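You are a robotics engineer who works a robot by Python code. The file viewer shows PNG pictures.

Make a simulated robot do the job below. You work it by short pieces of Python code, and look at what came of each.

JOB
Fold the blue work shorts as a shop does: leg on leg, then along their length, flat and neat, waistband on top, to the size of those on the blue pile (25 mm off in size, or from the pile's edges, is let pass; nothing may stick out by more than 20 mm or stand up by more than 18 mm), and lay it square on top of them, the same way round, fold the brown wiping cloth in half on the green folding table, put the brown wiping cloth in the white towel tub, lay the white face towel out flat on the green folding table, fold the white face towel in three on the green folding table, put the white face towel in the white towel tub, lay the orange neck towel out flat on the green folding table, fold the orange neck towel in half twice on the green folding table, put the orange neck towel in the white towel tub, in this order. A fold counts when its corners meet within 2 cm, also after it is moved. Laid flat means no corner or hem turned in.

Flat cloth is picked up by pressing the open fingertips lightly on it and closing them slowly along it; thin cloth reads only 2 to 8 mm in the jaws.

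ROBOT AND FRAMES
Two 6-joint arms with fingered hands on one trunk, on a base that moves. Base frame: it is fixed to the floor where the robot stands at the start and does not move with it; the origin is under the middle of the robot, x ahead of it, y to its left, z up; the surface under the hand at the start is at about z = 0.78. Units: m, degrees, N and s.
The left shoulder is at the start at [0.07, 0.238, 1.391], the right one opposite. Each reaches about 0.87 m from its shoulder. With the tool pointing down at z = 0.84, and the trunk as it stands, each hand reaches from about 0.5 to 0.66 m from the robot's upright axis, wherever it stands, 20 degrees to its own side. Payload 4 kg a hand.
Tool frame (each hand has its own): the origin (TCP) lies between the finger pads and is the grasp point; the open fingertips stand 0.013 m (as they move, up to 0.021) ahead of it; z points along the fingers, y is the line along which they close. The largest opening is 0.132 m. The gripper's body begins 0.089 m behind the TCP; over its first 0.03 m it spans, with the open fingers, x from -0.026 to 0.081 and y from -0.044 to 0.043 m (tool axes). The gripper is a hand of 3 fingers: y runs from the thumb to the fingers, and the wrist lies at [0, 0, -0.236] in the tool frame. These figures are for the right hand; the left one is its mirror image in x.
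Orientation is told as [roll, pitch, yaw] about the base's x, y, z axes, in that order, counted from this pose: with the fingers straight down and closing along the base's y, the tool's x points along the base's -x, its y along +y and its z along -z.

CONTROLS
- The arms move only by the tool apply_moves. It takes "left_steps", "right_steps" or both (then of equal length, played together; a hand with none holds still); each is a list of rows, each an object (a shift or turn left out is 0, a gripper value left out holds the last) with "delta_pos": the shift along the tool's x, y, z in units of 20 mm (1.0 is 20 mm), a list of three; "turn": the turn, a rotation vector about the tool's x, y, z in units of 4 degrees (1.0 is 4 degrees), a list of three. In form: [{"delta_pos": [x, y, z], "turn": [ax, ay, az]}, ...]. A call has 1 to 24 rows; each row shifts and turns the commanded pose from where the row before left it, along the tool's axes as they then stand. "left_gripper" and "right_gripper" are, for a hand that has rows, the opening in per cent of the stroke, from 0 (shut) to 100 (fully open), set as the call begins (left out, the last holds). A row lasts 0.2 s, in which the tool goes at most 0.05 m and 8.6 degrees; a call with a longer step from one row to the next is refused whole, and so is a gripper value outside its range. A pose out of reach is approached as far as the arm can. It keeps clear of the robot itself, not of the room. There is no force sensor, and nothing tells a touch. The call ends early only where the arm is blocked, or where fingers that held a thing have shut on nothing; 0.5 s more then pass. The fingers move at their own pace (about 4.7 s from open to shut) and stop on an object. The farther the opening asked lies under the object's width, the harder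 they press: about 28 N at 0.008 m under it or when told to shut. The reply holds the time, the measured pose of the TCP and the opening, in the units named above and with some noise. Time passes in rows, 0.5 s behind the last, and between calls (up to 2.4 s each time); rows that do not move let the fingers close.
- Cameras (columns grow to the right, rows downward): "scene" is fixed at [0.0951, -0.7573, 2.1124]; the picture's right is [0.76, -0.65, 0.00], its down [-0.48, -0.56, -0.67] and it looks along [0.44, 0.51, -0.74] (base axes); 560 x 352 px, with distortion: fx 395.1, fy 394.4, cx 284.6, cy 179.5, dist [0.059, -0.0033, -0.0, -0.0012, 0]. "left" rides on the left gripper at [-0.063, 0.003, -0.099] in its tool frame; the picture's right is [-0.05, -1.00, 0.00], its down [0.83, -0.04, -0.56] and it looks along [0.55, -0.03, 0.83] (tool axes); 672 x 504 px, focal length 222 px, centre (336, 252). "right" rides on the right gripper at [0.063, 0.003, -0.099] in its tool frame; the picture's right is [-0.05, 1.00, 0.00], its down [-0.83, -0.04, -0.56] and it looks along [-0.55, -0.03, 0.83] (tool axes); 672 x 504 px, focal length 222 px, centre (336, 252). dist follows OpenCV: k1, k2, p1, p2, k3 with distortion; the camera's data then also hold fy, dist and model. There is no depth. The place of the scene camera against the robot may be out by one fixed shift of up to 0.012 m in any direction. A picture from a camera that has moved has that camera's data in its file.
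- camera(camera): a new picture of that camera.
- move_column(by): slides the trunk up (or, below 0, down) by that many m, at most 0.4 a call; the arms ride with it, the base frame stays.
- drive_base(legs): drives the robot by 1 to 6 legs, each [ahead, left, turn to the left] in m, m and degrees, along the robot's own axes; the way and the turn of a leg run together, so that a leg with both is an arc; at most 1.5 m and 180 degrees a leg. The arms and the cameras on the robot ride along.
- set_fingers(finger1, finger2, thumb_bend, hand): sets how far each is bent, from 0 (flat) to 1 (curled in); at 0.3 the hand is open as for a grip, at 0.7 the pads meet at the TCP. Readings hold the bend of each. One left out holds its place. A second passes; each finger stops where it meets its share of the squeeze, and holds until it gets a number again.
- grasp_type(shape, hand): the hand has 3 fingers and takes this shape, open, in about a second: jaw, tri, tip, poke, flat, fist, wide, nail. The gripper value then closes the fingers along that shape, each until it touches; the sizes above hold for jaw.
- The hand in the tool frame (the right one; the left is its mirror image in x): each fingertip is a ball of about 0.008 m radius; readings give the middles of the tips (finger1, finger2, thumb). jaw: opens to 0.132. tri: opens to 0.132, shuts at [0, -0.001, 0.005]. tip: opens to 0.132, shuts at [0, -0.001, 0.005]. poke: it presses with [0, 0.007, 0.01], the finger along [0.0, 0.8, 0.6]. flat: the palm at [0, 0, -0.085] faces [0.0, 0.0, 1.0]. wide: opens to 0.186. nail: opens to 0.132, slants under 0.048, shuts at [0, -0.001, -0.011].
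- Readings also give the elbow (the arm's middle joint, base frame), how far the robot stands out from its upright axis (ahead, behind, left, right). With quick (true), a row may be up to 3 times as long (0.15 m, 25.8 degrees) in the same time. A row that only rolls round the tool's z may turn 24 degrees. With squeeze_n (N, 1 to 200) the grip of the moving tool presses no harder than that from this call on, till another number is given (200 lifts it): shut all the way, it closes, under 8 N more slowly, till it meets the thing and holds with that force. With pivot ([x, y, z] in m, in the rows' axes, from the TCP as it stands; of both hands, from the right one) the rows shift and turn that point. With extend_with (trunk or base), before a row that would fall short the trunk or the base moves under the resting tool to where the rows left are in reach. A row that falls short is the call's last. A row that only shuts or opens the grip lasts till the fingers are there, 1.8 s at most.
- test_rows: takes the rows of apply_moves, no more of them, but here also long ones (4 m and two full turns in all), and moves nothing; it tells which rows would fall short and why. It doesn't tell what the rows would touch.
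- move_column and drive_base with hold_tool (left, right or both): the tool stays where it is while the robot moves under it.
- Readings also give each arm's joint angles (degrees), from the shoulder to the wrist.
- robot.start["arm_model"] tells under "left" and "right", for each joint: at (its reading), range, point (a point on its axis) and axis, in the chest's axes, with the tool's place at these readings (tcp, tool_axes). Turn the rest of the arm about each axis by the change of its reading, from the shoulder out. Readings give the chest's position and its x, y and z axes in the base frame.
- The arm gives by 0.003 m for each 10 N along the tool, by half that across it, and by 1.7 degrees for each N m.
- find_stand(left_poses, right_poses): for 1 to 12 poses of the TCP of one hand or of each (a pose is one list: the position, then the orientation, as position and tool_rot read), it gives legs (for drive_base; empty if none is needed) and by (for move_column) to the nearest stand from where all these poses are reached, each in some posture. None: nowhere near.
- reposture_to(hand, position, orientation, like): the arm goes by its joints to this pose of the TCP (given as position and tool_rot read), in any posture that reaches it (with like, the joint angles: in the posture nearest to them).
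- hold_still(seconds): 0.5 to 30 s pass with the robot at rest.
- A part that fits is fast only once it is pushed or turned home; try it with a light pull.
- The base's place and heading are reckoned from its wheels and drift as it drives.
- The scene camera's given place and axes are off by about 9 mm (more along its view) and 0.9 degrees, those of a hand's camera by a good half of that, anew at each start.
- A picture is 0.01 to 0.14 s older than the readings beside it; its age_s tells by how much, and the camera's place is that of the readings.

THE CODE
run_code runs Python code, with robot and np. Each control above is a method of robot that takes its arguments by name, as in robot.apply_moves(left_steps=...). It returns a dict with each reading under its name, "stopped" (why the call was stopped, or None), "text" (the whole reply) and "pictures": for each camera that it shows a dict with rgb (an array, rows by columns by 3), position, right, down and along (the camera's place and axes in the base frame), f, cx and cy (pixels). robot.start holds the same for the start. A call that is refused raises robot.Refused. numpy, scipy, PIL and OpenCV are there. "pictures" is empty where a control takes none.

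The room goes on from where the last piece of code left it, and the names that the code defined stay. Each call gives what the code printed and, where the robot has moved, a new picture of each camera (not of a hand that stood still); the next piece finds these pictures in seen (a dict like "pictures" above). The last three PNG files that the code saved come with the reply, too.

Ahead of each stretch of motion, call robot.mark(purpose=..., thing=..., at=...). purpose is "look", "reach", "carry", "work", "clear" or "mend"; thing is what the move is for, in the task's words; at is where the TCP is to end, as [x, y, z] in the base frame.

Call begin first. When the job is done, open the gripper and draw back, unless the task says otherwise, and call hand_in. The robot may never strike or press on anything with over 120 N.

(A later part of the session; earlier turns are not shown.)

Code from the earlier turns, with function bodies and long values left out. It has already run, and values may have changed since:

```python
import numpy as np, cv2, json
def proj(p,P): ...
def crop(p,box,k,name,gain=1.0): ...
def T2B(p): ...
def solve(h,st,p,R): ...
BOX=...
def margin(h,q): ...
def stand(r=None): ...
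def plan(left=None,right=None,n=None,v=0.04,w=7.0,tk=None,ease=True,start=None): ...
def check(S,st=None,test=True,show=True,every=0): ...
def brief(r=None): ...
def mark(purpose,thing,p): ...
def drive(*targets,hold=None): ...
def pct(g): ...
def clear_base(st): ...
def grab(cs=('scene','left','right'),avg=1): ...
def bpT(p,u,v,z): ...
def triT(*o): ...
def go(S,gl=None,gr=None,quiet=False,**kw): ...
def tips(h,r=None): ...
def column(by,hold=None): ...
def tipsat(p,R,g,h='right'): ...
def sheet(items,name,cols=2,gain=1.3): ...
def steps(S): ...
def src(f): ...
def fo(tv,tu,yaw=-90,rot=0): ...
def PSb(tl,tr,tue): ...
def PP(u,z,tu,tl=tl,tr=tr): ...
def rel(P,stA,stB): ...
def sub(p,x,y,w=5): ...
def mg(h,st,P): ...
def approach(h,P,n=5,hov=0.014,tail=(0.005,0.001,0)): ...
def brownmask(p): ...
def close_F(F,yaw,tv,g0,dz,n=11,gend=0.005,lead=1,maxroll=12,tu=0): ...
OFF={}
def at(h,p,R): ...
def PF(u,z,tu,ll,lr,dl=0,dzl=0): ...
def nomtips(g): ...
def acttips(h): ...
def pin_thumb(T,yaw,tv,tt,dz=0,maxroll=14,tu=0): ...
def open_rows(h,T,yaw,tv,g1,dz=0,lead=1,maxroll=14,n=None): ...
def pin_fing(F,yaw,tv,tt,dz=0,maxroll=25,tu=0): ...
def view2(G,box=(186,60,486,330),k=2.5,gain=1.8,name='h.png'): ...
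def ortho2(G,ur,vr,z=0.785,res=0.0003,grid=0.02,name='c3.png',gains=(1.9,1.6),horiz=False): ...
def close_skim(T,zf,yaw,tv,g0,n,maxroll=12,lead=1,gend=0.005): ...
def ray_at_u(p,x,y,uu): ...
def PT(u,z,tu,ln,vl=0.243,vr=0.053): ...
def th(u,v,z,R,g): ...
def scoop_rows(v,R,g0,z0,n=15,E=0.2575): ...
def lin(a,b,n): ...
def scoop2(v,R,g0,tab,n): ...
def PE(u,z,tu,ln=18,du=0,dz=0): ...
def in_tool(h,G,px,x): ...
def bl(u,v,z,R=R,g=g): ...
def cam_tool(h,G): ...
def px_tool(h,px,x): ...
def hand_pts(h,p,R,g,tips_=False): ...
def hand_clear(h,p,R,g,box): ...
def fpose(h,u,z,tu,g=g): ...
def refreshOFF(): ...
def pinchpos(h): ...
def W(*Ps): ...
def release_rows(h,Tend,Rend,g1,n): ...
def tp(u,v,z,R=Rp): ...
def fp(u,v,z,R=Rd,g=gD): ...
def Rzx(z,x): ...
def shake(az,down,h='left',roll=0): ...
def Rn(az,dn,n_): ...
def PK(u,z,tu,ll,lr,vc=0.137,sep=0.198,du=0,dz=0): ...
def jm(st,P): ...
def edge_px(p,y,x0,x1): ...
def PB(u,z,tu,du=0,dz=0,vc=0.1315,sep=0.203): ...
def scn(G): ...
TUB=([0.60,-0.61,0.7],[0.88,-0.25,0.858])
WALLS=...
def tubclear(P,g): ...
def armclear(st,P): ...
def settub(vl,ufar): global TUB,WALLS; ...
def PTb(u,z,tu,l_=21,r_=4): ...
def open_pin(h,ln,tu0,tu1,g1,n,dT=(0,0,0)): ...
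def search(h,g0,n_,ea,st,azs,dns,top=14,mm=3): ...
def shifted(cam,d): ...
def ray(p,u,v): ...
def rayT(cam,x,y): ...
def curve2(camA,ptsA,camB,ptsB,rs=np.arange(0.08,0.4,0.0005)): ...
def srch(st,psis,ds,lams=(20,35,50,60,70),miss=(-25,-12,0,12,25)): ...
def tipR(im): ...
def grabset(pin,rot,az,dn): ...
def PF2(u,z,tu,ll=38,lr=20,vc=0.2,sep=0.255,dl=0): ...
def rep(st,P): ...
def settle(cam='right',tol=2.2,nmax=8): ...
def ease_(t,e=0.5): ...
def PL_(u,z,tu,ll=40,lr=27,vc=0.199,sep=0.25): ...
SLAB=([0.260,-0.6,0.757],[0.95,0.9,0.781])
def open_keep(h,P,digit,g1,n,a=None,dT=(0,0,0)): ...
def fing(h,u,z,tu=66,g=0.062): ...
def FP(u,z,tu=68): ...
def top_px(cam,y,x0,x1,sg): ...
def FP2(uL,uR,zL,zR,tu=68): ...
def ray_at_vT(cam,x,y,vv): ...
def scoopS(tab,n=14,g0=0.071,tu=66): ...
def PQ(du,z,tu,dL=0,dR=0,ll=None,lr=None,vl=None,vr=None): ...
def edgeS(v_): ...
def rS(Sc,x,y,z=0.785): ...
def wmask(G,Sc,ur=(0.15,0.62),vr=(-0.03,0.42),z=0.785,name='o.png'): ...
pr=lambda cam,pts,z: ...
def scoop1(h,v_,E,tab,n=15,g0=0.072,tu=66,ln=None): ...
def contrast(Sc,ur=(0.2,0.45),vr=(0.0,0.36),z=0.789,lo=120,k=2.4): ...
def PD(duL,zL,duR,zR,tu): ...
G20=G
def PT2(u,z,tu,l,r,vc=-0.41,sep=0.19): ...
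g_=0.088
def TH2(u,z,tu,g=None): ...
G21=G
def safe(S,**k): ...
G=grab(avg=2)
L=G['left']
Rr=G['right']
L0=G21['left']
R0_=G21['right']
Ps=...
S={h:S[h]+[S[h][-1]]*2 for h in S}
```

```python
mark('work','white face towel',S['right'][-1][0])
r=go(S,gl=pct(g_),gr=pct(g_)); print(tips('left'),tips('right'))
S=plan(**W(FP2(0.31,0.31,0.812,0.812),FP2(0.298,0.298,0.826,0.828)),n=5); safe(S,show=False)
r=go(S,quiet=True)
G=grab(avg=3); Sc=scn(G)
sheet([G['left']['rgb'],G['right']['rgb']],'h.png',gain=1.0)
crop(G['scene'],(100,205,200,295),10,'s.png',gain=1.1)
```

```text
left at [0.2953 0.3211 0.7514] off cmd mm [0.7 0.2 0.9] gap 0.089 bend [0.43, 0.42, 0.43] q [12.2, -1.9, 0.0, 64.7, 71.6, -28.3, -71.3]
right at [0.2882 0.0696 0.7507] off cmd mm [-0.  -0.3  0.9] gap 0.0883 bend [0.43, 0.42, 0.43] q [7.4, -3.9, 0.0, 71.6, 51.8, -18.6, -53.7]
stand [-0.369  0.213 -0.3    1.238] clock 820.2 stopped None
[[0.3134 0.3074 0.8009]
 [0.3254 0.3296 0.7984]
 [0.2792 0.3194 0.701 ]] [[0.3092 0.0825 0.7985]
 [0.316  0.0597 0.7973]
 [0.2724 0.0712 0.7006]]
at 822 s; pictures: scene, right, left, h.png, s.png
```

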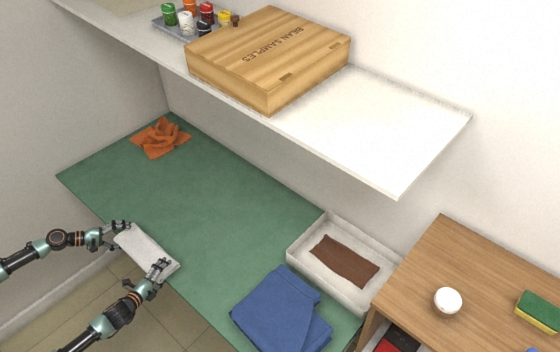

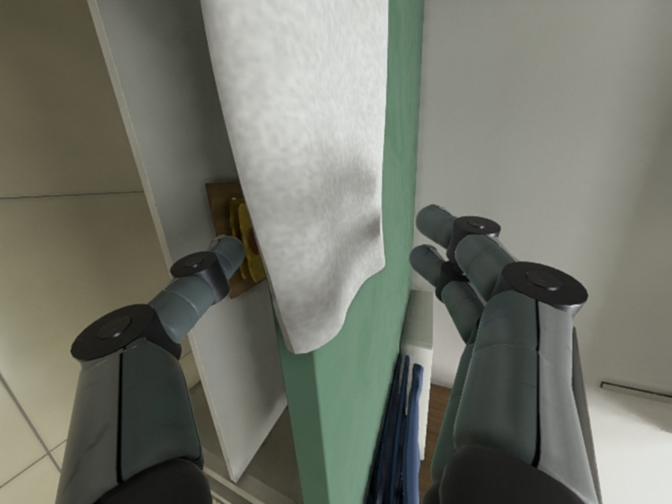

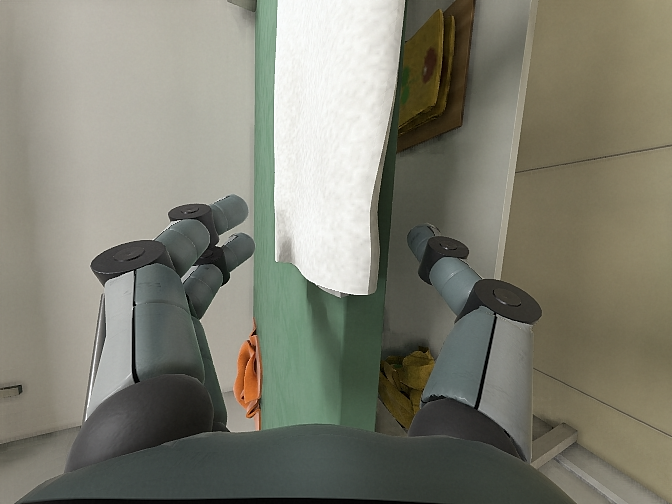

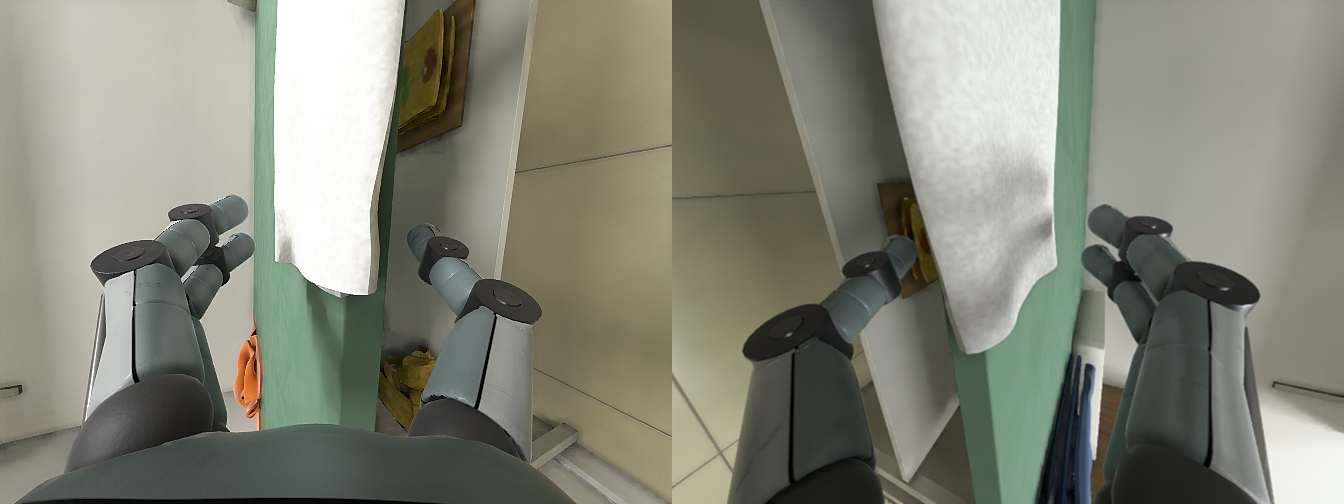

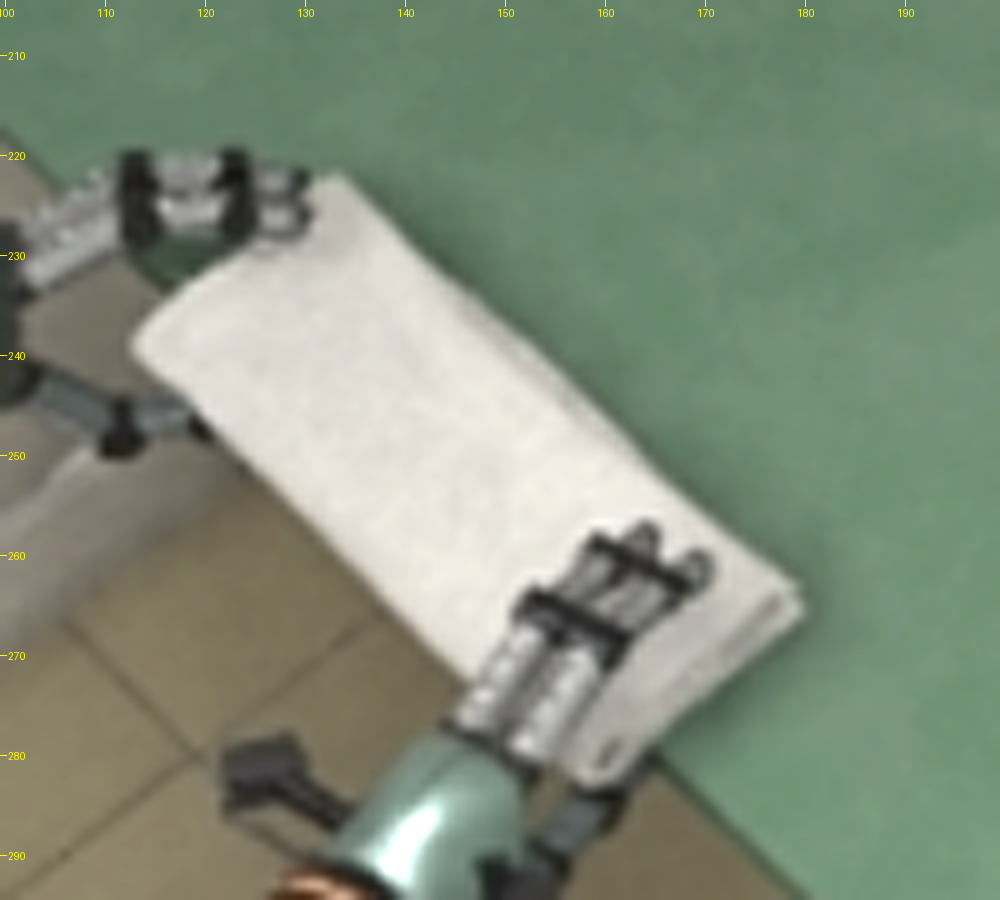

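```python
G_wfold=G
TAB4=np.array([(0.088,0.002,0.731),(0.074,-0.003,0.743),(0.062,-0.0105,0.754),(0.05,-0.012,0.768),(0.04,-0.012,0.782),(0.03,-0.008,0.792),(0.018,-0.003,0.796),(0.004,-0.001,0.798)])
EL2,ER2=0.2648,0.2605; vL,vR=0.269,0.119
for ll,lr in[(32,22),(34,25),(36,27),(38,29)]:
    S={'left':scoop1('left',vL,EL2,TAB4,n=18,g0=0.088,ln=-ll),'right':scoop1('right',vR,ER2,TAB4,n=18,g0=0.088,ln=lr)}
    print(ll,lr,[round(min(margin(h,solve(h,stand(),*P)).min() for P in S[h]),1) for h in S],[round(min(hand_clear(h,*P,max(0.004,0.088-0.0056*(i+0.5)),SLAB) for i,P in enumerate(S[h])),4) for h in S])
for stt in[np.array([-0.02,-0.39,0,1.238]),np.array([-0.03,-0.38,0,1.2]),np.array([-0.02,-0.37,0,1.238])]:
    print(stt)
    for l,r_ in[(24,12),(27,14),(27,17)]:
        for u,z,tu in[(0.81,0.885,40),(0.785,0.818,46)]:
            P=PT2(u,z,tu,l,r_,-0.418,0.15); print('  ',l,r_,u,z,tu,rep(stt,P),{k:v for k,v in tubclear(P,0.03).items() if k in('left','right','near')},armclear(stt,P))
```

```text
32 22 [np.float64(2.0), np.float64(0.4)] [0.0055, 0.0096]
34 25 [np.float64(3.2), np.float64(2.4)] [0.0054, 0.0094]
36 27 [np.float64(4.3), np.float64(3.7)] [0.0052, 0.0093]
38 29 [np.float64(5.4), np.float64(4.9)] [0.0051, 0.0091]
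[-0.02  -0.39   0.     1.238]
   24 12 0.81 0.885 40 l:X r:X {'near': 0.119, 'left': 0.063, 'right': 0.077} None
   24 12 0.785 0.818 46 l:X r:[49, -8, 32, 7, -36, -5] m9 {'near': 0.051, 'left': 0.018, 'right': 0.045} None
   27 14 0.81 0.885 40 l:X r:X {'near': 0.119, 'left': 0.061, 'right': 0.075} None
   27 14 0.785 0.818 46 l:X r:[50, -7, 31, 11, -36, -9] m10 {'near': 0.051, 'left': 0.012, 'right': 0.041} None
   27 17 0.81 0.885 40 l:X r:X {'near': 0.12, 'left': 0.061, 'right': 0.073} None
   27 17 0.785 0.818 46 l:X r:[51, -6, 30, 19, -36, -15] m12 {'near': 0.052, 'left': 0.012, 'right': 0.035} None
[-0.03 -0.38  0.    1.2 ]
   24 12 0.81 0.885 40 l:X r:[70, -7, 15, 9, -45, -3] m1 {'near': 0.119, 'left': 0.063, 'right': 0.077} None
   24 12 0.785 0.818 46 l:X r:[50, -7, 38, 7, -42, -5] m10 {'near': 0.051, 'left': 0.018, 'right': 0.045} None
   27 14 0.81 0.885 40 l:X r:X {'near': 0.119, 'left': 0.061, 'right': 0.075} None
   27 14 0.785 0.818 46 l:X r:[50, -7, 37, 11, -42, -8] m11 {'near': 0.051, 'left': 0.012, 'right': 0.041} None
   27 17 0.81 0.885 40 l:X r:X {'near': 0.12, 'left': 0.061, 'right': 0.073} None
   27 17 0.785 0.818 46 l:X r:[51, -5, 36, 18, -42, -13] m13 {'near': 0.052, 'left': 0.012, 'right': 0.035} None
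[-0.02  -0.37   0.     1.238]
   24 12 0.81 0.885 40 l:X r:[64, -6, 20, 9, -44, -4] m5 {'near': 0.119, 'left': 0.063, 'right': 0.077} None
   24 12 0.785 0.818 46 l:X r:[48, -6, 34, 9, -37, -7] m11 {'near': 0.051, 'left': 0.018, 'right': 0.045} None
   27 14 0.81 0.885 40 l:X r:[65, -5, 18, 14, -43, -8] m3 {'near': 0.119, 'left': 0.061, 'right': 0.075} None
   27 14 0.785 0.818 46 l:X r:[49, -5, 33, 14, -37, -11] m12 {'near': 0.051, 'left': 0.012, 'right': 0.041} None
   27 17 0.81 0.885 40 l:X r:X {'near': 0.12, 'left': 0.061, 'right': 0.073} None
   27 17 0.785 0.818 46 l:X r:[50, -4, 31, 21, -37, -17] m13 {'near': 0.052, 'left': 0.012, 'right': 0.035} None
at 822 s; pictures: none, as the robot has not moved
```

```python
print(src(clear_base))
out=[]
for tz in(1.08,1.12,1.16):
  for sv in(-0.36,-0.39,-0.42):
    stt=np.array([-0.025,sv,0,tz])
    for l in(20,24,28):
      for r_ in(10,14,18):
        Ps=[PT2(u,z,tu,l,r_,-0.415,0.15) for u,z,tu in[(0.81,0.89,45),(0.78,0.818,47),(0.74,0.815,35)]]
        m=min(jm(stt,P) for P in Ps)
        if m<3: continue
        tc=min(min(v for k,v in tubclear(P,0.03).items() if k in('left','right','near')) for P in Ps); ac=min((armclear(stt,P) for P in Ps),key=lambda a:a[1])
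        out.append((l+r_ if min(tc,ac[1])>0.008 else 0,round(m,1),tz,sv,l,r_,tc,ac))
for o in sorted(out,reverse=True)[:14]: print(o)
```

```text
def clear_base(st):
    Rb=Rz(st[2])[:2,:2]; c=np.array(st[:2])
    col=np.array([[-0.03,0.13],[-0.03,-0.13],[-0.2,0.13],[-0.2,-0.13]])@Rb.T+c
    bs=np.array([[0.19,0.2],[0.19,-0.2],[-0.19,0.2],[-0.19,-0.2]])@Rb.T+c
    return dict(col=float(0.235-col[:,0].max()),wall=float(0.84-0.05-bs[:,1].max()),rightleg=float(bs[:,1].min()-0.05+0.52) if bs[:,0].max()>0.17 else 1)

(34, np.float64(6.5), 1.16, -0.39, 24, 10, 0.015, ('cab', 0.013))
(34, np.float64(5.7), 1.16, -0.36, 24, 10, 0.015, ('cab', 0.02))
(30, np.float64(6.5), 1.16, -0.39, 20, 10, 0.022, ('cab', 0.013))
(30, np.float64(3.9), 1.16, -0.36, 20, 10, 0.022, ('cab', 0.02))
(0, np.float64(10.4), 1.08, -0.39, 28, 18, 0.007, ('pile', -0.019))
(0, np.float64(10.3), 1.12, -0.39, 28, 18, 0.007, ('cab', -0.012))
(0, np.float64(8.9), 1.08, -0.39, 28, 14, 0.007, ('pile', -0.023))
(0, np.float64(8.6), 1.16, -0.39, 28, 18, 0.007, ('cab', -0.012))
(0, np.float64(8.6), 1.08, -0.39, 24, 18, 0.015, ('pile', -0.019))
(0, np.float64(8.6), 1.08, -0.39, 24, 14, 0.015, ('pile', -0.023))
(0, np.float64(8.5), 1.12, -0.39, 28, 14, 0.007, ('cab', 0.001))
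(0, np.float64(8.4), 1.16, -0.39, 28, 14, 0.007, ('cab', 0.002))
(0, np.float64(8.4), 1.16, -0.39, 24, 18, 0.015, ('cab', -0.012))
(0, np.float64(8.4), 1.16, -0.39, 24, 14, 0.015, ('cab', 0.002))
at 822 s; pictures: none, as the robot has not moved
```

```python
LL,LR=34,26
P0={'left':th(EL2+0.002,vL,0.731,fo(-LL,66),g_),'right':th(ER2+0.002,vR,0.731,fo(LR,66),g_)}
S=plan(**W(P0),n=5); safe(S); print([round(min(hand_clear(h,*P,g_,SLAB) for P in S[h]),4) for h in S])
Ssc={'left':scoop1('left',vL,EL2,TAB4,n=19,g0=0.088),'right':scoop1('right',vR,ER2,TAB4,n=19,g0=0.088)}
mark('reach','white face towel',Ssc['right'][-1][0])
r=go(S,quiet=True); safe(Ssc)
r=go(Ssc,gl=0,gr=0); print(tips('left'),tips('right'))
G=grab(avg=2); Sc=scn(G)
view2(G,box=(196,100,476,400),k=2.6,gain=1.0)
crop(G['scene'],(100,205,200,295),10,'s.png',gain=1.1)
```

```text
rows 5 tight: {'left j2': (4.171, 4), 'right j2': (4.066, 4)}
every row is in reach
[0.0117, 0.0137]
rows 19 tight: {'left j2': (3.175, 10), 'right j2': (3.069, 10)}
every row is in reach
left at [0.2597 0.2711 0.806 ] off cmd mm [-5.3 -0.1 -2.9] gap 0.0019 bend [0.73, 0.73, 0.64] q [6.3, -6.4, 0.0, 82.5, 52.3, -40.1, -51.0]
right at [0.2604 0.1175 0.8096] off cmd mm [-0.1  0.3  0.5] gap 0.0003 bend [0.72, 0.71, 0.66] q [3.4, -6.5, 0.0, 87.3, 42.8, -35.2, -43.7]
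stand [-0.37   0.213 -0.3    1.238] clock 827.4 stopped None
[[0.2572 0.2585 0.8073]
 [0.2693 0.278  0.8014]
 [0.2545 0.2679 0.7851]] [[0.2607 0.1305 0.8123]
 [0.2714 0.1092 0.8085]
 [0.2578 0.1194 0.7949]]
at 828 s; pictures: scene, right, left, h.png, s.png
```

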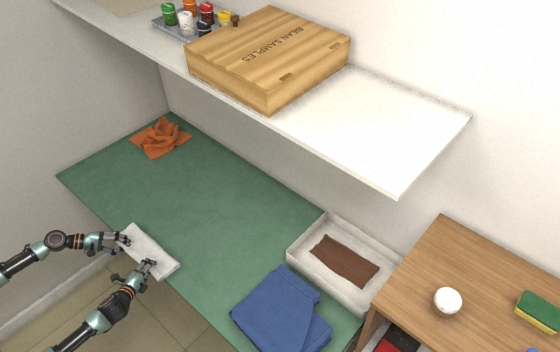

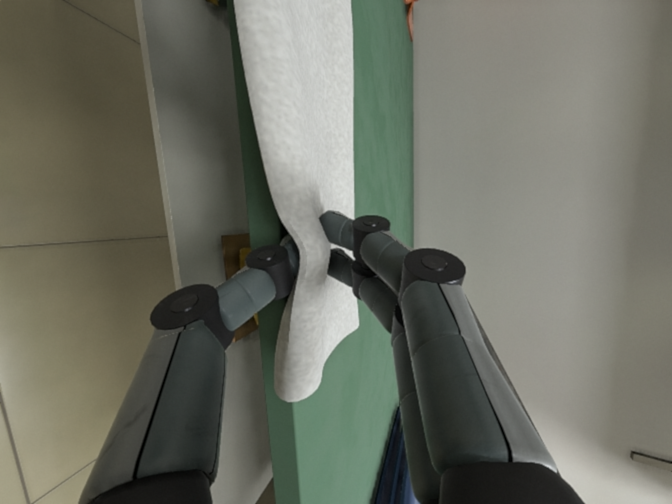

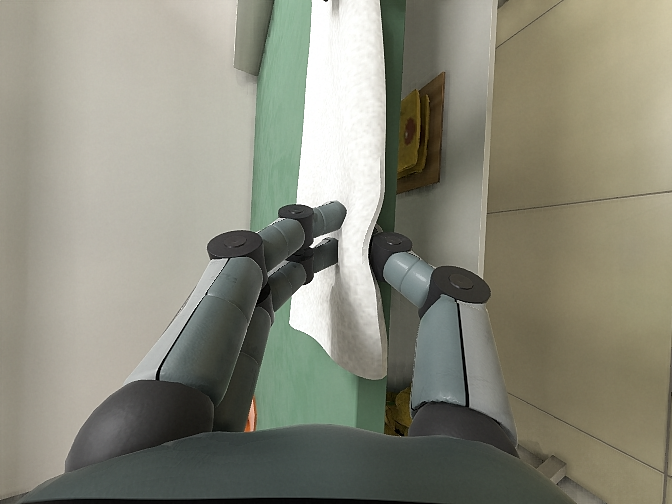

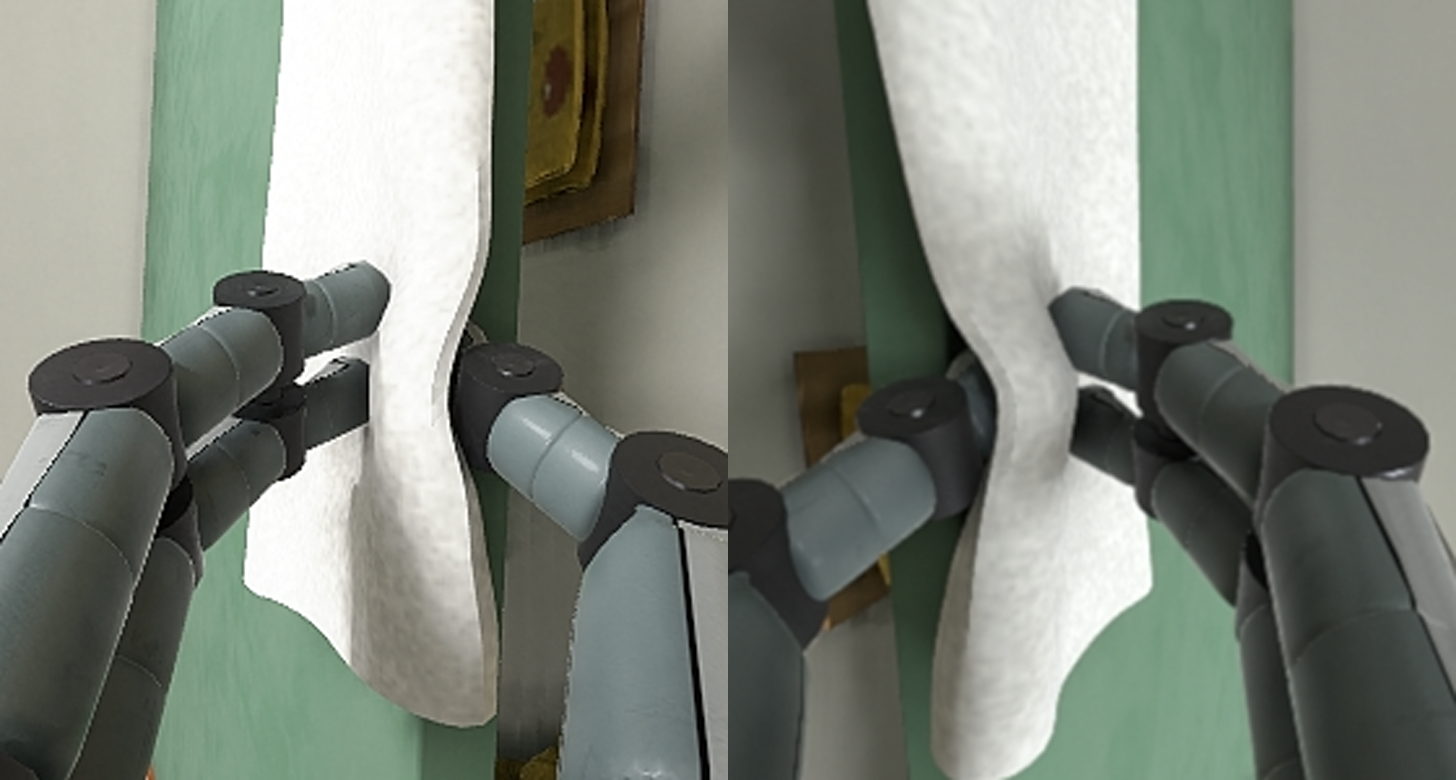

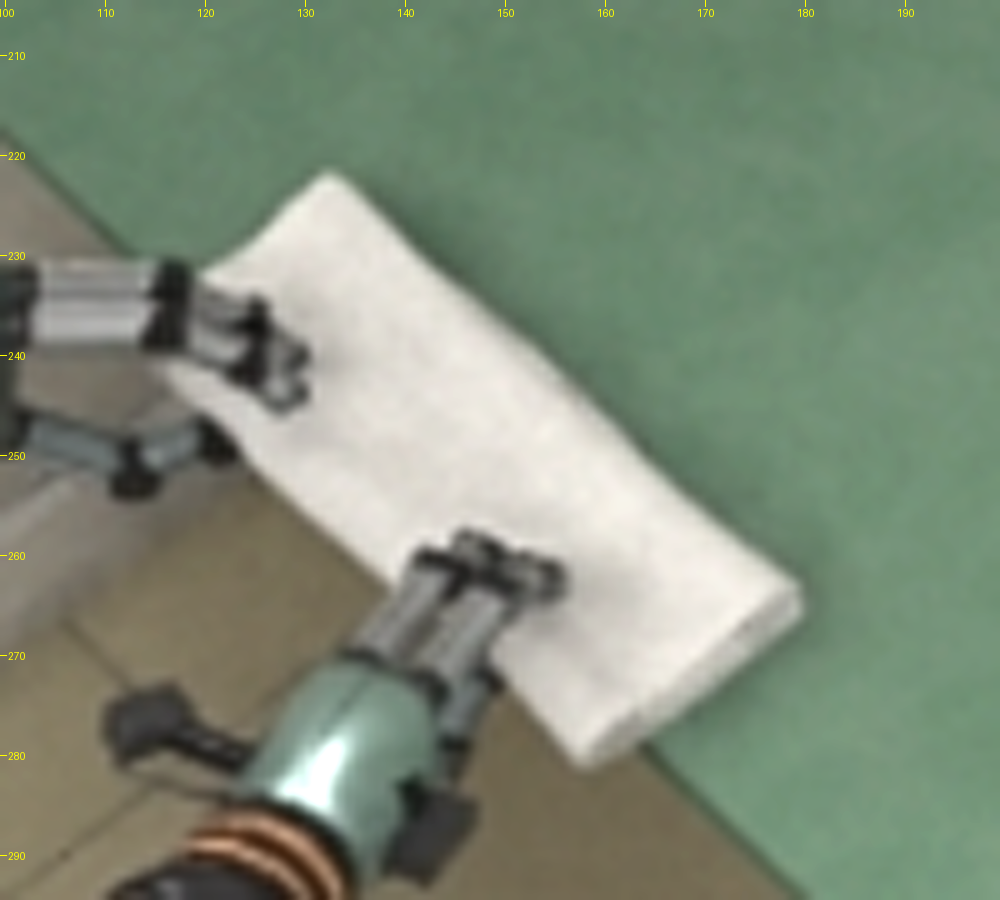

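```python
refreshOFF(); print(OFF,pinchpos('left'),pinchpos('right'))
def PC(u,z,tu,l,r,vc,sep=0.149,dL=0): return {'left':at('left',[u+dL,vc+sep/2,z],fo(-l,tu)),'right':at('right',[u,vc-sep/2,z],fo(r,tu))}
Ps=[PC(0.257,0.83,63,34,26,0.194,dL=-0.003),PC(0.30,0.92,55,31,21,0.190,dL=-0.003),PC(0.42,1.045,46,24,11,0.183,dL=-0.003)]
S=plan(**W(*Ps),v=0.025); safe(S,every=6)
mark('carry','white face towel',[0.78,-0.49,0.82])
r=go(S)
G=grab(avg=1); Sc=scn(G)
sheet([G['left']['rgb'],G['right']['rgb']],'h.png',gain=1.0)
crop(G['scene'],(120,130,240,250),8,'s.png',gain=1.1)
```

```text
{'left': array([-0.000225, -0.01055 ,  0.005025]), 'right': array([ 0.000025, -0.00575 ,  0.00475 ])} [0.2589 0.2681 0.7947] [0.2619 0.1196 0.8026]
0 left [0.261 0.271 0.817] [  7.  -7.  83.  51. -40. -49.]
0 right [0.258 0.117 0.817] [  4.  -7.  88.  40. -37. -41.]
6 left [0.288 0.268 0.914] [ 16. -10.  95.  28. -60. -21.]
6 right [0.29  0.114 0.914] [ 14. -10.  98.  16. -60. -16.]
12 left [0.378 0.262 1.021] [ 42. -11.  78.  15. -73.  -6.]
12 right [0.379 0.109 1.019] [ 41. -12.  82.   2. -75.  -3.]
16 left [0.421 0.26  1.056] [ 55. -11.  63.  14. -72.  -3.]
16 right [0.421 0.108 1.052] [ 54. -11.  67.   0. -74.   1.]
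rows 17 tight: {'left j2': (-0.601, 7), 'right j2': (-1.292, 7)}
left hand would fall short: row 7, 8, 9, 10, 11, 12, 13, 14, 15, 16, 17 (row 7: the arm would meet the robot's body; short by 0.017 m and 1.0 degrees; another posture of the arm reaches the last pose; with extend_with the robot looks for a place from which the rows are in reach) | right hand would fall short: row 7, 8, 9, 10, 11, 12, 13, 14, 15, 16, 17 (row 7: the arm would meet the robot's body; short by 0.024 m and 2.0 degrees; another posture of the arm reaches the last pose; with extend_with the robot looks for a place from which the rows are in reach)
Traceback (most recent call last):
  File "code438", line 4, in <module>
    S=plan(**W(*Ps),v=0.025); safe(S,every=6)
                              ~~~~^^^^^^^^^^^
  File "code432", line 3, in safe
    assert ok and all(v[0]<0.05 and v[1]<8.6 for v in st_.values()), ('not ok',st_)
           ^^^^^^^^^^^^^^^^^^^^^^^^^^^^^^^^^^^^^^^^^^^^^^^^^^^^^^^^
AssertionError: ('not ok', {'left': (np.float64(0.024), np.float64(2.0)), 'right': (np.float64(0.024), np.float64(2.1))})
at 828 s; pictures: scene
```

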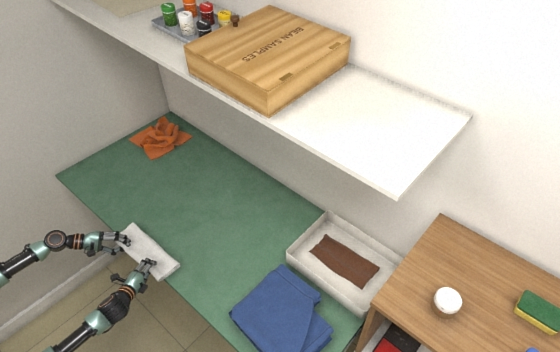

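```python
Ps=[PC(0.259,0.83,63,34,26,0.194,dL=-0.003),PC(0.33,0.91,55,34,26,0.192,dL=-0.003),PC(0.40,1.0,48,30,20,0.187,dL=-0.003),PC(0.43,1.045,46,25,12,0.183,dL=-0.003)]
S=plan(**W(*Ps),v=0.025); safe(S,every=6)
r=go(S)
G=grab(avg=1); Sc=scn(G)
sheet([G['left']['rgb'],G['right']['rgb']],'h.png',gain=1.0)
crop(G['scene'],(120,130,240,250),8,'s.png',gain=1.1)
```

```text
0 left [0.262 0.271 0.816] [  7.  -7.  83.  51. -40. -50.]
0 right [0.259 0.117 0.816] [  4.  -7.  88.  41. -37. -41.]
6 left [0.296 0.271 0.891] [ 16.  -7.  89.  35. -55. -27.]
6 right [0.302 0.116 0.892] [ 16.  -7.  92.  26. -55. -21.]
12 left [0.387 0.266 0.992] [ 42.  -8.  72.  25. -67. -11.]
12 right [0.391 0.112 0.994] [ 41.  -8.  76.  15. -69.  -7.]
18 left [0.431 0.26  1.056] [ 57. -10.  58.  16. -70.  -4.]
18 right [0.431 0.107 1.052] [ 56. -10.  63.   2. -73.   1.]
rows 19 tight: {'left j2': (2.303, 4), 'right j2': (2.264, 4)}
every row is in reach
left at [0.4322 0.2585 1.0571] off cmd mm [ 1.1 -1.3  1.4] gap 0.0032 bend [0.74, 0.74, 0.63] q [56.4, -10.2, 0.0, 61.1, 15.8, -71.2, -3.0]
right at [0.4319 0.1079 1.053 ] off cmd mm [1.2 0.4 0.6] gap 0.0006 bend [0.72, 0.72, 0.66] q [54.8, -10.5, 0.0, 65.7, 1.9, -74.3, 1.0]
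stand [-0.366  0.213 -0.3    1.238] clock 831.8 stopped None
at 832 s; pictures: scene, right, left, h.png, s.png
```

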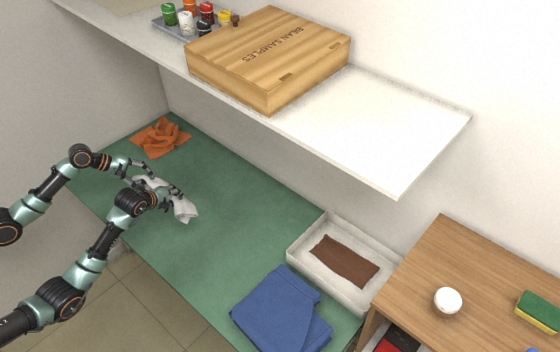

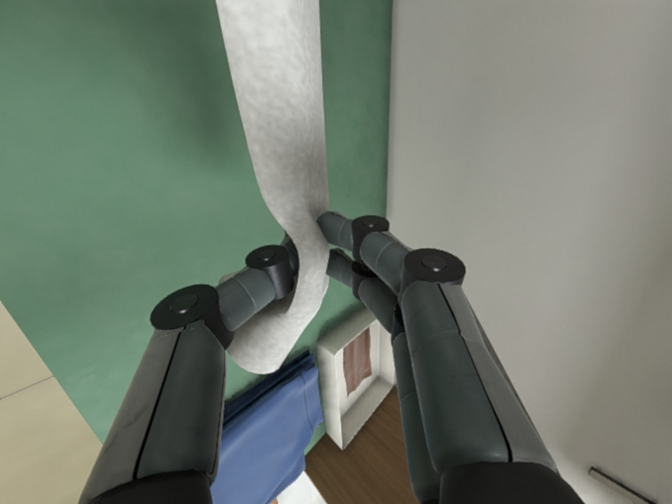

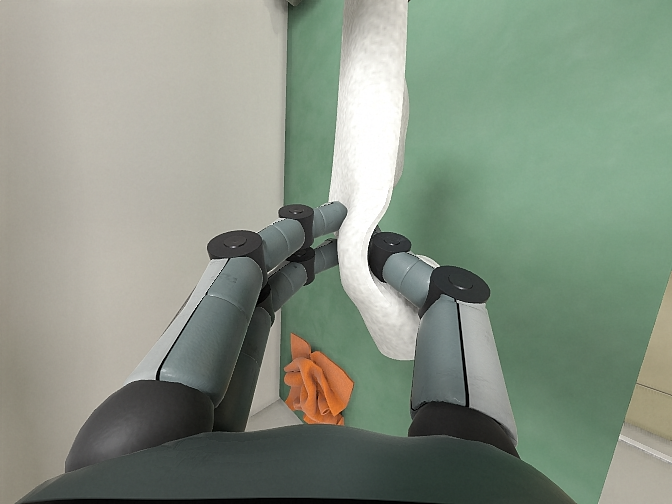

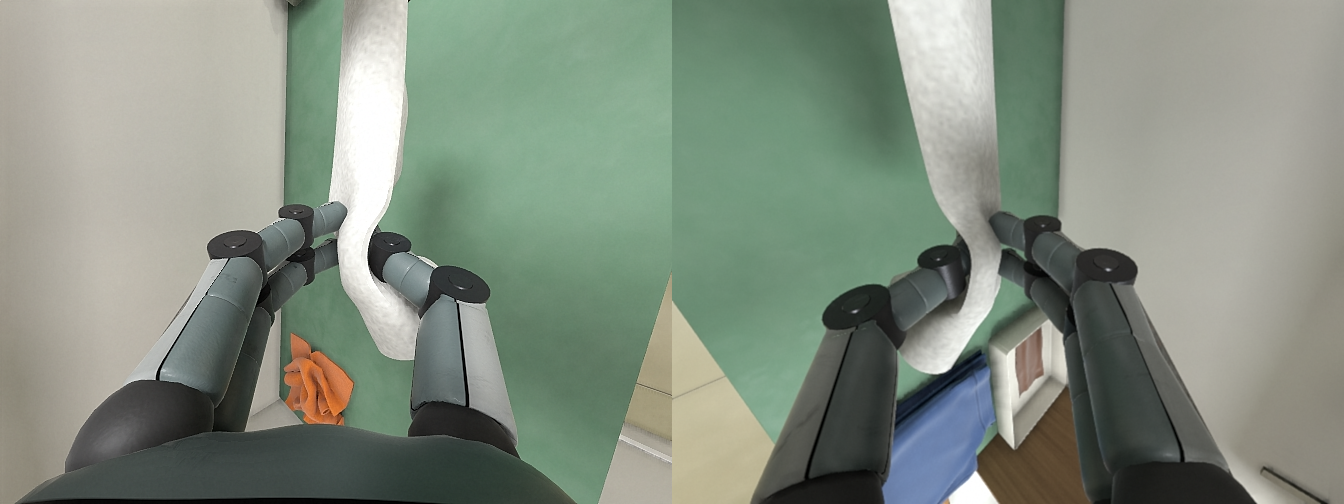

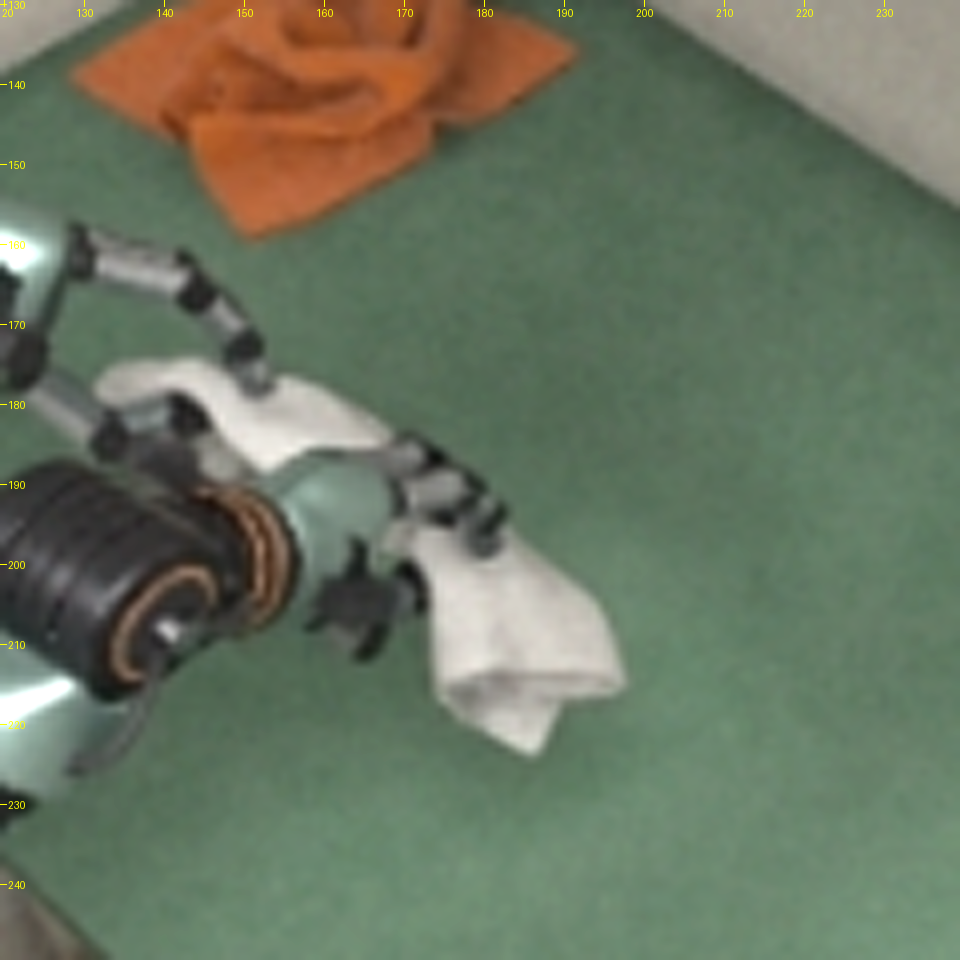

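```python
G22=G=grab(avg=3); Sc=scn(G); Sc['position']=Sc['position']+T2B(np.array([0.007,0.006,0]))
print('pinch px',proj(Sc,T2B(pinchpos('right'))),proj(Sc,T2B(pinchpos('left'))))
print('R crease',triT((Sc,174,215.5),(G['right'],258,372)))
print('L crease',triT((Sc,131.5,178),(G['left'],400,359)))
for nm,px in(('top fold',(197.5,215.5)),('base',(186.5,223.7))):
    for z in(0.96,0.975,0.99,1.005):
        X=bpT(Sc,*px,z); print(nm,X.round(3),np.round(proj(G['right'],T2B(X))),np.linalg.norm(X-pinchpos('right')).round(3))
crop(G['right'],(180,200,360,390),5,'r.png',gain=1.1); crop(G['left'],(320,190,500,380),5,'l.png',gain=0.95)
```

```text
pinch px [175.3396521  196.93518366] [148.83845467 177.53526558]
R crease (array([0.3823, 0.0532, 1.0384]), array([0.004, 0.004]))
L crease (array([0.3966, 0.3241, 1.0274]), array([0.0038, 0.0038]))
top fold [0.461 0.047 0.96 ] [292. 280.] 0.11
top fold [0.455 0.036 0.975] [298. 297.] 0.104
top fold [0.449 0.026 0.99 ] [304. 316.] 0.102
top fold [0.443 0.015 1.005] [310. 337.] 0.103
base [0.411 0.048 0.96 ] [242. 301.] 0.107
base [0.406 0.038 0.975] [247. 322.] 0.103
base [0.4   0.027 0.99 ] [251. 346.] 0.103
base [0.395 0.017 1.005] [257. 373.] 0.107
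at 833 s; pictures: r.png, l.png
```

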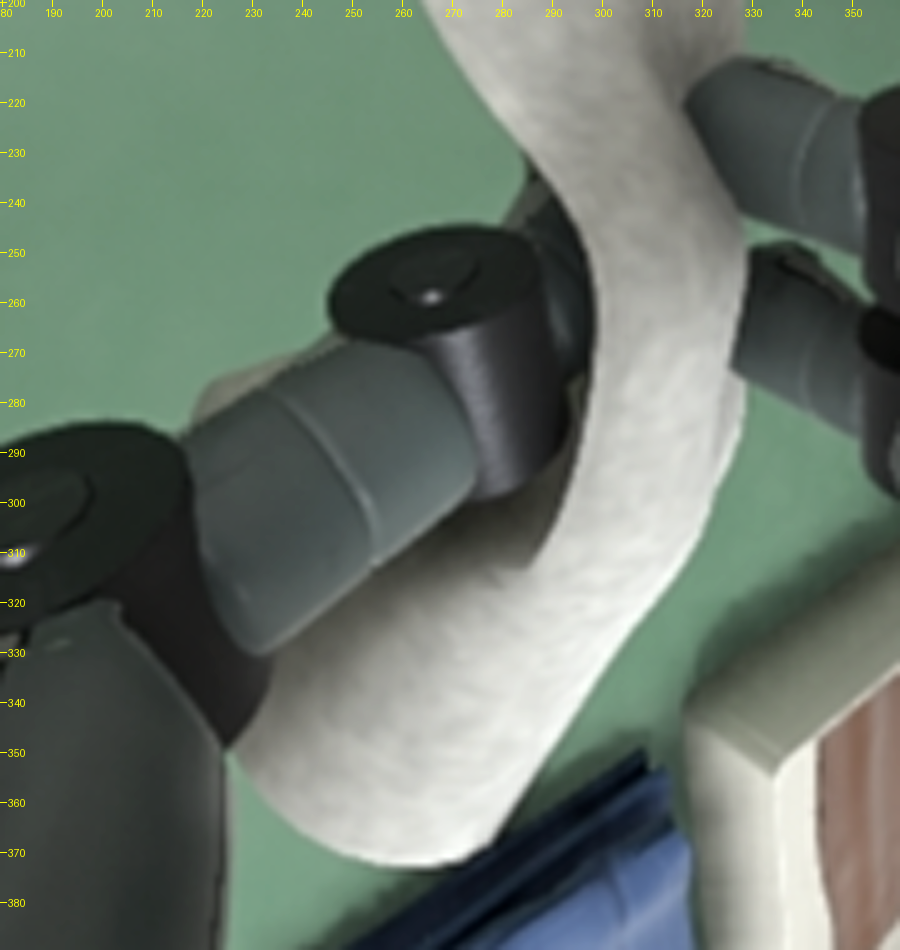

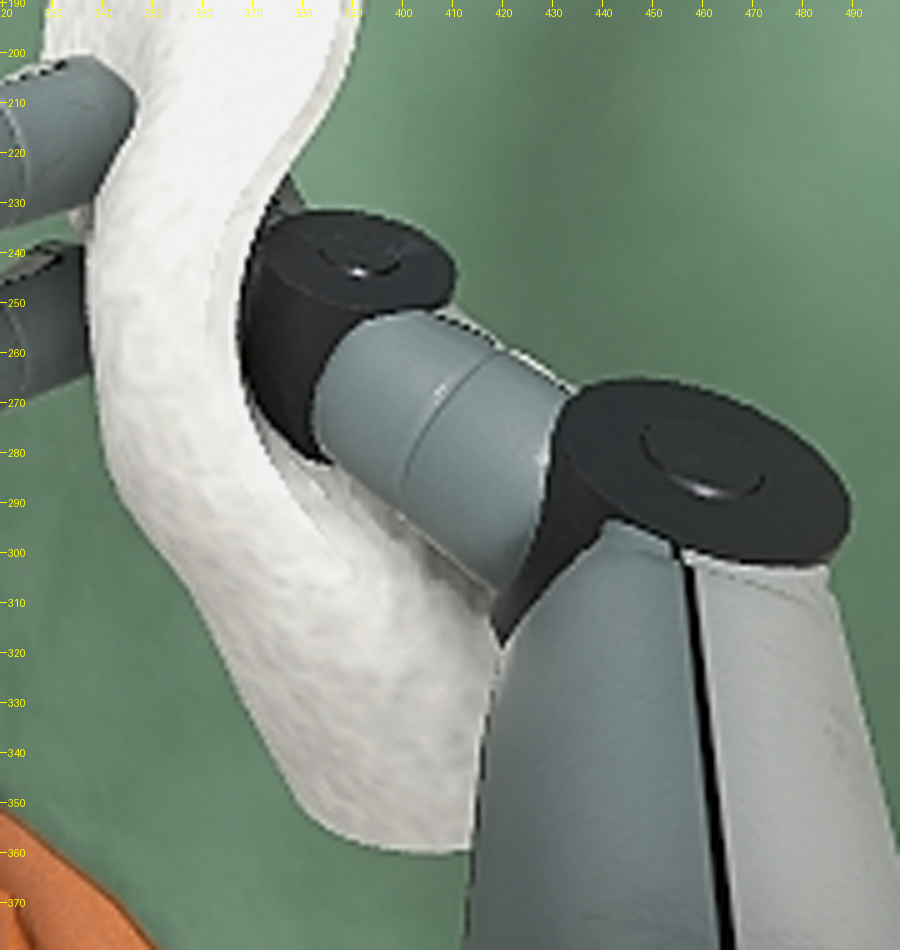

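```python
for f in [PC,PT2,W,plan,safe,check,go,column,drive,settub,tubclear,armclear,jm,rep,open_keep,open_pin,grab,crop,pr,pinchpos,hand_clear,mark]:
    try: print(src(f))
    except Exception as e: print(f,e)
print(TUB,WALLS,BOX)
print(stand(), brief() if callable(brief) else None)
```

```text
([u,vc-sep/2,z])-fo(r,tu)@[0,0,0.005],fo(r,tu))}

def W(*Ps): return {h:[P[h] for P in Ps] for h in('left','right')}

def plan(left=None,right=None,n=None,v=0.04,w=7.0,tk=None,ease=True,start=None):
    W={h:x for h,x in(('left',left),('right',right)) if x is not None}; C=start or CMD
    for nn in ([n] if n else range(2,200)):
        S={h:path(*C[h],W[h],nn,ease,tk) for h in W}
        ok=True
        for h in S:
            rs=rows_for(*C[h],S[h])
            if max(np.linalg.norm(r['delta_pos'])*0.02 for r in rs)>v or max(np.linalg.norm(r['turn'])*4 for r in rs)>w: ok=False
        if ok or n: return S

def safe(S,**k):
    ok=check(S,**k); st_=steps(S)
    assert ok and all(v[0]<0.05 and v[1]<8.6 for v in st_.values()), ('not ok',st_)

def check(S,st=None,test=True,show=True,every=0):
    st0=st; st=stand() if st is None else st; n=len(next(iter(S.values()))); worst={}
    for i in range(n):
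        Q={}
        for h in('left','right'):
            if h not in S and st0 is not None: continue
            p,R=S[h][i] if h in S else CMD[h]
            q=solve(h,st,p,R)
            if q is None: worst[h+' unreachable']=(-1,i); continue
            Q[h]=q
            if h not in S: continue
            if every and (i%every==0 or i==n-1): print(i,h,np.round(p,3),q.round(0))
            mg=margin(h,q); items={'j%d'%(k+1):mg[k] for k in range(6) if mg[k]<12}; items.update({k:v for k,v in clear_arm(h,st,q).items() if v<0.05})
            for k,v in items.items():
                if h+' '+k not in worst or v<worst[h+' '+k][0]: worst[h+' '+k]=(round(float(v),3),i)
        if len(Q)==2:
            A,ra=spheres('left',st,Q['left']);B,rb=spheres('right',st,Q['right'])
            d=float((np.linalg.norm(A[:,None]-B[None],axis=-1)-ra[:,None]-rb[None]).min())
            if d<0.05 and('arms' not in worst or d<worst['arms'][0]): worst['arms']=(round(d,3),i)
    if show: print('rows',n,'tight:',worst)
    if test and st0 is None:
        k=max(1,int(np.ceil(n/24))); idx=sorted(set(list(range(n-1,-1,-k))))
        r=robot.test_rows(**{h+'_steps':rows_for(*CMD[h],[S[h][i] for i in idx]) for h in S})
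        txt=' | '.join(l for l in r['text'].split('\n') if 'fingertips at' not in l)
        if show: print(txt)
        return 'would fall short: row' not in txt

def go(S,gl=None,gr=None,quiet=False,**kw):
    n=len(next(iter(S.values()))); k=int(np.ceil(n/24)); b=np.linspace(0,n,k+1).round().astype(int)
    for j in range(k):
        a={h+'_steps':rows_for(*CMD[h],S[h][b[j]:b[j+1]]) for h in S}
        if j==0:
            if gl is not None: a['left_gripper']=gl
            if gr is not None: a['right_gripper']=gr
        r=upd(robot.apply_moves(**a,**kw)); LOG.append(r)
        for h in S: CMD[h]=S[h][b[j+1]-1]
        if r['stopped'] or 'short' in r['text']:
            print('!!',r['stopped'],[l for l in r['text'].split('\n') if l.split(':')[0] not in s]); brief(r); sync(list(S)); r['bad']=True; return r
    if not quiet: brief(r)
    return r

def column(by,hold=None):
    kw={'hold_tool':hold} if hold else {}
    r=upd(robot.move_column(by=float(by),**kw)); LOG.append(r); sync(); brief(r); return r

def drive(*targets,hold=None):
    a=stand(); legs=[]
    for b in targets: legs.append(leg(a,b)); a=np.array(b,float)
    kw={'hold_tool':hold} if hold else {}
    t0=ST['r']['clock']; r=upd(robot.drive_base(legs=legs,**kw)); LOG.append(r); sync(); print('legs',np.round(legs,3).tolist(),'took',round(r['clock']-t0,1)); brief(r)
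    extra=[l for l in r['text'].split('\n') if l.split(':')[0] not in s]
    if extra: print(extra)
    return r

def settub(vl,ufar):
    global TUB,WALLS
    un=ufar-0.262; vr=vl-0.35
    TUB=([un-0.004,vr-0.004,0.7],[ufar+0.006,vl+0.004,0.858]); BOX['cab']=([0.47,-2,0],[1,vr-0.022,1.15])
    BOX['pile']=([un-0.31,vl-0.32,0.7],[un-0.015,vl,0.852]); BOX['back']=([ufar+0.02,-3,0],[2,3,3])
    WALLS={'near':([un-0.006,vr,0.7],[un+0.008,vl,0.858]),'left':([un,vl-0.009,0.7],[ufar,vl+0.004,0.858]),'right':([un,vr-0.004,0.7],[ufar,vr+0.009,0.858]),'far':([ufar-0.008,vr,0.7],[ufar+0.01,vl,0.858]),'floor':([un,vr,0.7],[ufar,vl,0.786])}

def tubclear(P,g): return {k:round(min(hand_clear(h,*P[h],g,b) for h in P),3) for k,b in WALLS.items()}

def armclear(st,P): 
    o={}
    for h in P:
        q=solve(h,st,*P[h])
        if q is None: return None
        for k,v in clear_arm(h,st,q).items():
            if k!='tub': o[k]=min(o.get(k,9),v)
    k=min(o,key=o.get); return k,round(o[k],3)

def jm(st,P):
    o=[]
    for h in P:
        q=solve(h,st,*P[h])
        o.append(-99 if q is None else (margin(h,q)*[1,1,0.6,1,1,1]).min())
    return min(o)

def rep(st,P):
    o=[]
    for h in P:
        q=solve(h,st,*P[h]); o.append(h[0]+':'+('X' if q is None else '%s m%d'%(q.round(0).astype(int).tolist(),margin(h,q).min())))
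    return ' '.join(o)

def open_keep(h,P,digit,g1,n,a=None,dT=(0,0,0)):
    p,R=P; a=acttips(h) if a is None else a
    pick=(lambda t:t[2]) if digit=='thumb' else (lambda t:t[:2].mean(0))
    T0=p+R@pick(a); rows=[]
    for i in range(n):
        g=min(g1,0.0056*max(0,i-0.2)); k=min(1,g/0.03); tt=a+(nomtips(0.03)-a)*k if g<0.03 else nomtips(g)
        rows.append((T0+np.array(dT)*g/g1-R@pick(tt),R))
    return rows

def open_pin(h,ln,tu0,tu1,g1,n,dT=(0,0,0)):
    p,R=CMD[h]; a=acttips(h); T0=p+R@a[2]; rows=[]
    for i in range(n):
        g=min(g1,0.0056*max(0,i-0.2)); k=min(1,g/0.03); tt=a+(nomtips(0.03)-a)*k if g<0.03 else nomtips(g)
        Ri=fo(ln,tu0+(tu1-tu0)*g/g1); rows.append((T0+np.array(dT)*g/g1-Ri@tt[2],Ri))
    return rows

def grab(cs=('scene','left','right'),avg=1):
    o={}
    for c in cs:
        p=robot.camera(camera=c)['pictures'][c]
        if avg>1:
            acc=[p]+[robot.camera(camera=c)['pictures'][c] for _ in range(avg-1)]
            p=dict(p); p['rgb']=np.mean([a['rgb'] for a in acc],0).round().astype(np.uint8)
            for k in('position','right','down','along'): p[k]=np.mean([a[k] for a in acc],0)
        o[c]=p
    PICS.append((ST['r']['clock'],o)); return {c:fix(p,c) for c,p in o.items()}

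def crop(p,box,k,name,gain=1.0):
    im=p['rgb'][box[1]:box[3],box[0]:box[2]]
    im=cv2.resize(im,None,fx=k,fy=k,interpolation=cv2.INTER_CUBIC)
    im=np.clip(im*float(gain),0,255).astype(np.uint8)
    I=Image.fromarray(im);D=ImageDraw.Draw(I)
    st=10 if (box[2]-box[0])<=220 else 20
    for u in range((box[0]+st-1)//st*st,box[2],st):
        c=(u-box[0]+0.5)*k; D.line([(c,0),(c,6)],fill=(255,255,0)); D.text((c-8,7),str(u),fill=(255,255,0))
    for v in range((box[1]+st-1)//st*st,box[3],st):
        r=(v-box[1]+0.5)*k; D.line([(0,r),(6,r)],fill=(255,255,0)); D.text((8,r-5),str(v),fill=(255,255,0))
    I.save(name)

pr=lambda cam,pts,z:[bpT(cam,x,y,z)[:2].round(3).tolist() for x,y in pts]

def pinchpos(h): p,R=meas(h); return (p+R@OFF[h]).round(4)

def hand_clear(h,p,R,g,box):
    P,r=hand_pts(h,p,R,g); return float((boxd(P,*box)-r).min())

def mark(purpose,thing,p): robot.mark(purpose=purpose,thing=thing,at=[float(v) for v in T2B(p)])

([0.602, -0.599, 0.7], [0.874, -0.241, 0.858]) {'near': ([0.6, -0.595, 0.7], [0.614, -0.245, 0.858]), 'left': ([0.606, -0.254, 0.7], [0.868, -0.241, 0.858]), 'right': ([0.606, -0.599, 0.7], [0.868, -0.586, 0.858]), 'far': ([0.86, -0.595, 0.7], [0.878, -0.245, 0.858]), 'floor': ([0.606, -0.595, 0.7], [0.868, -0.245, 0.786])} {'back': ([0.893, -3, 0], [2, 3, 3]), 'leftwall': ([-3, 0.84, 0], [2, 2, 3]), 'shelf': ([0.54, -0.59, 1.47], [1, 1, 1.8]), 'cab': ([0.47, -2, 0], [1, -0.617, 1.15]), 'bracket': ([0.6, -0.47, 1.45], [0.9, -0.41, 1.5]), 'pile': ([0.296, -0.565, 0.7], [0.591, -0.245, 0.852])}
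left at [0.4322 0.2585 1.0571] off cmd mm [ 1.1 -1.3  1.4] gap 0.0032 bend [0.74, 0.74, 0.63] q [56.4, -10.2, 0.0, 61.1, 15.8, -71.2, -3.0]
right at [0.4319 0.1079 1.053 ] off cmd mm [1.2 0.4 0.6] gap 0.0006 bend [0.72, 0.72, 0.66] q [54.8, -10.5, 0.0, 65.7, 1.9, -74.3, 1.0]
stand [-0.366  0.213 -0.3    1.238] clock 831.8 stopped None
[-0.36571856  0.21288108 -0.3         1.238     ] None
at 833 s; pictures: none, as the robot has not moved
```

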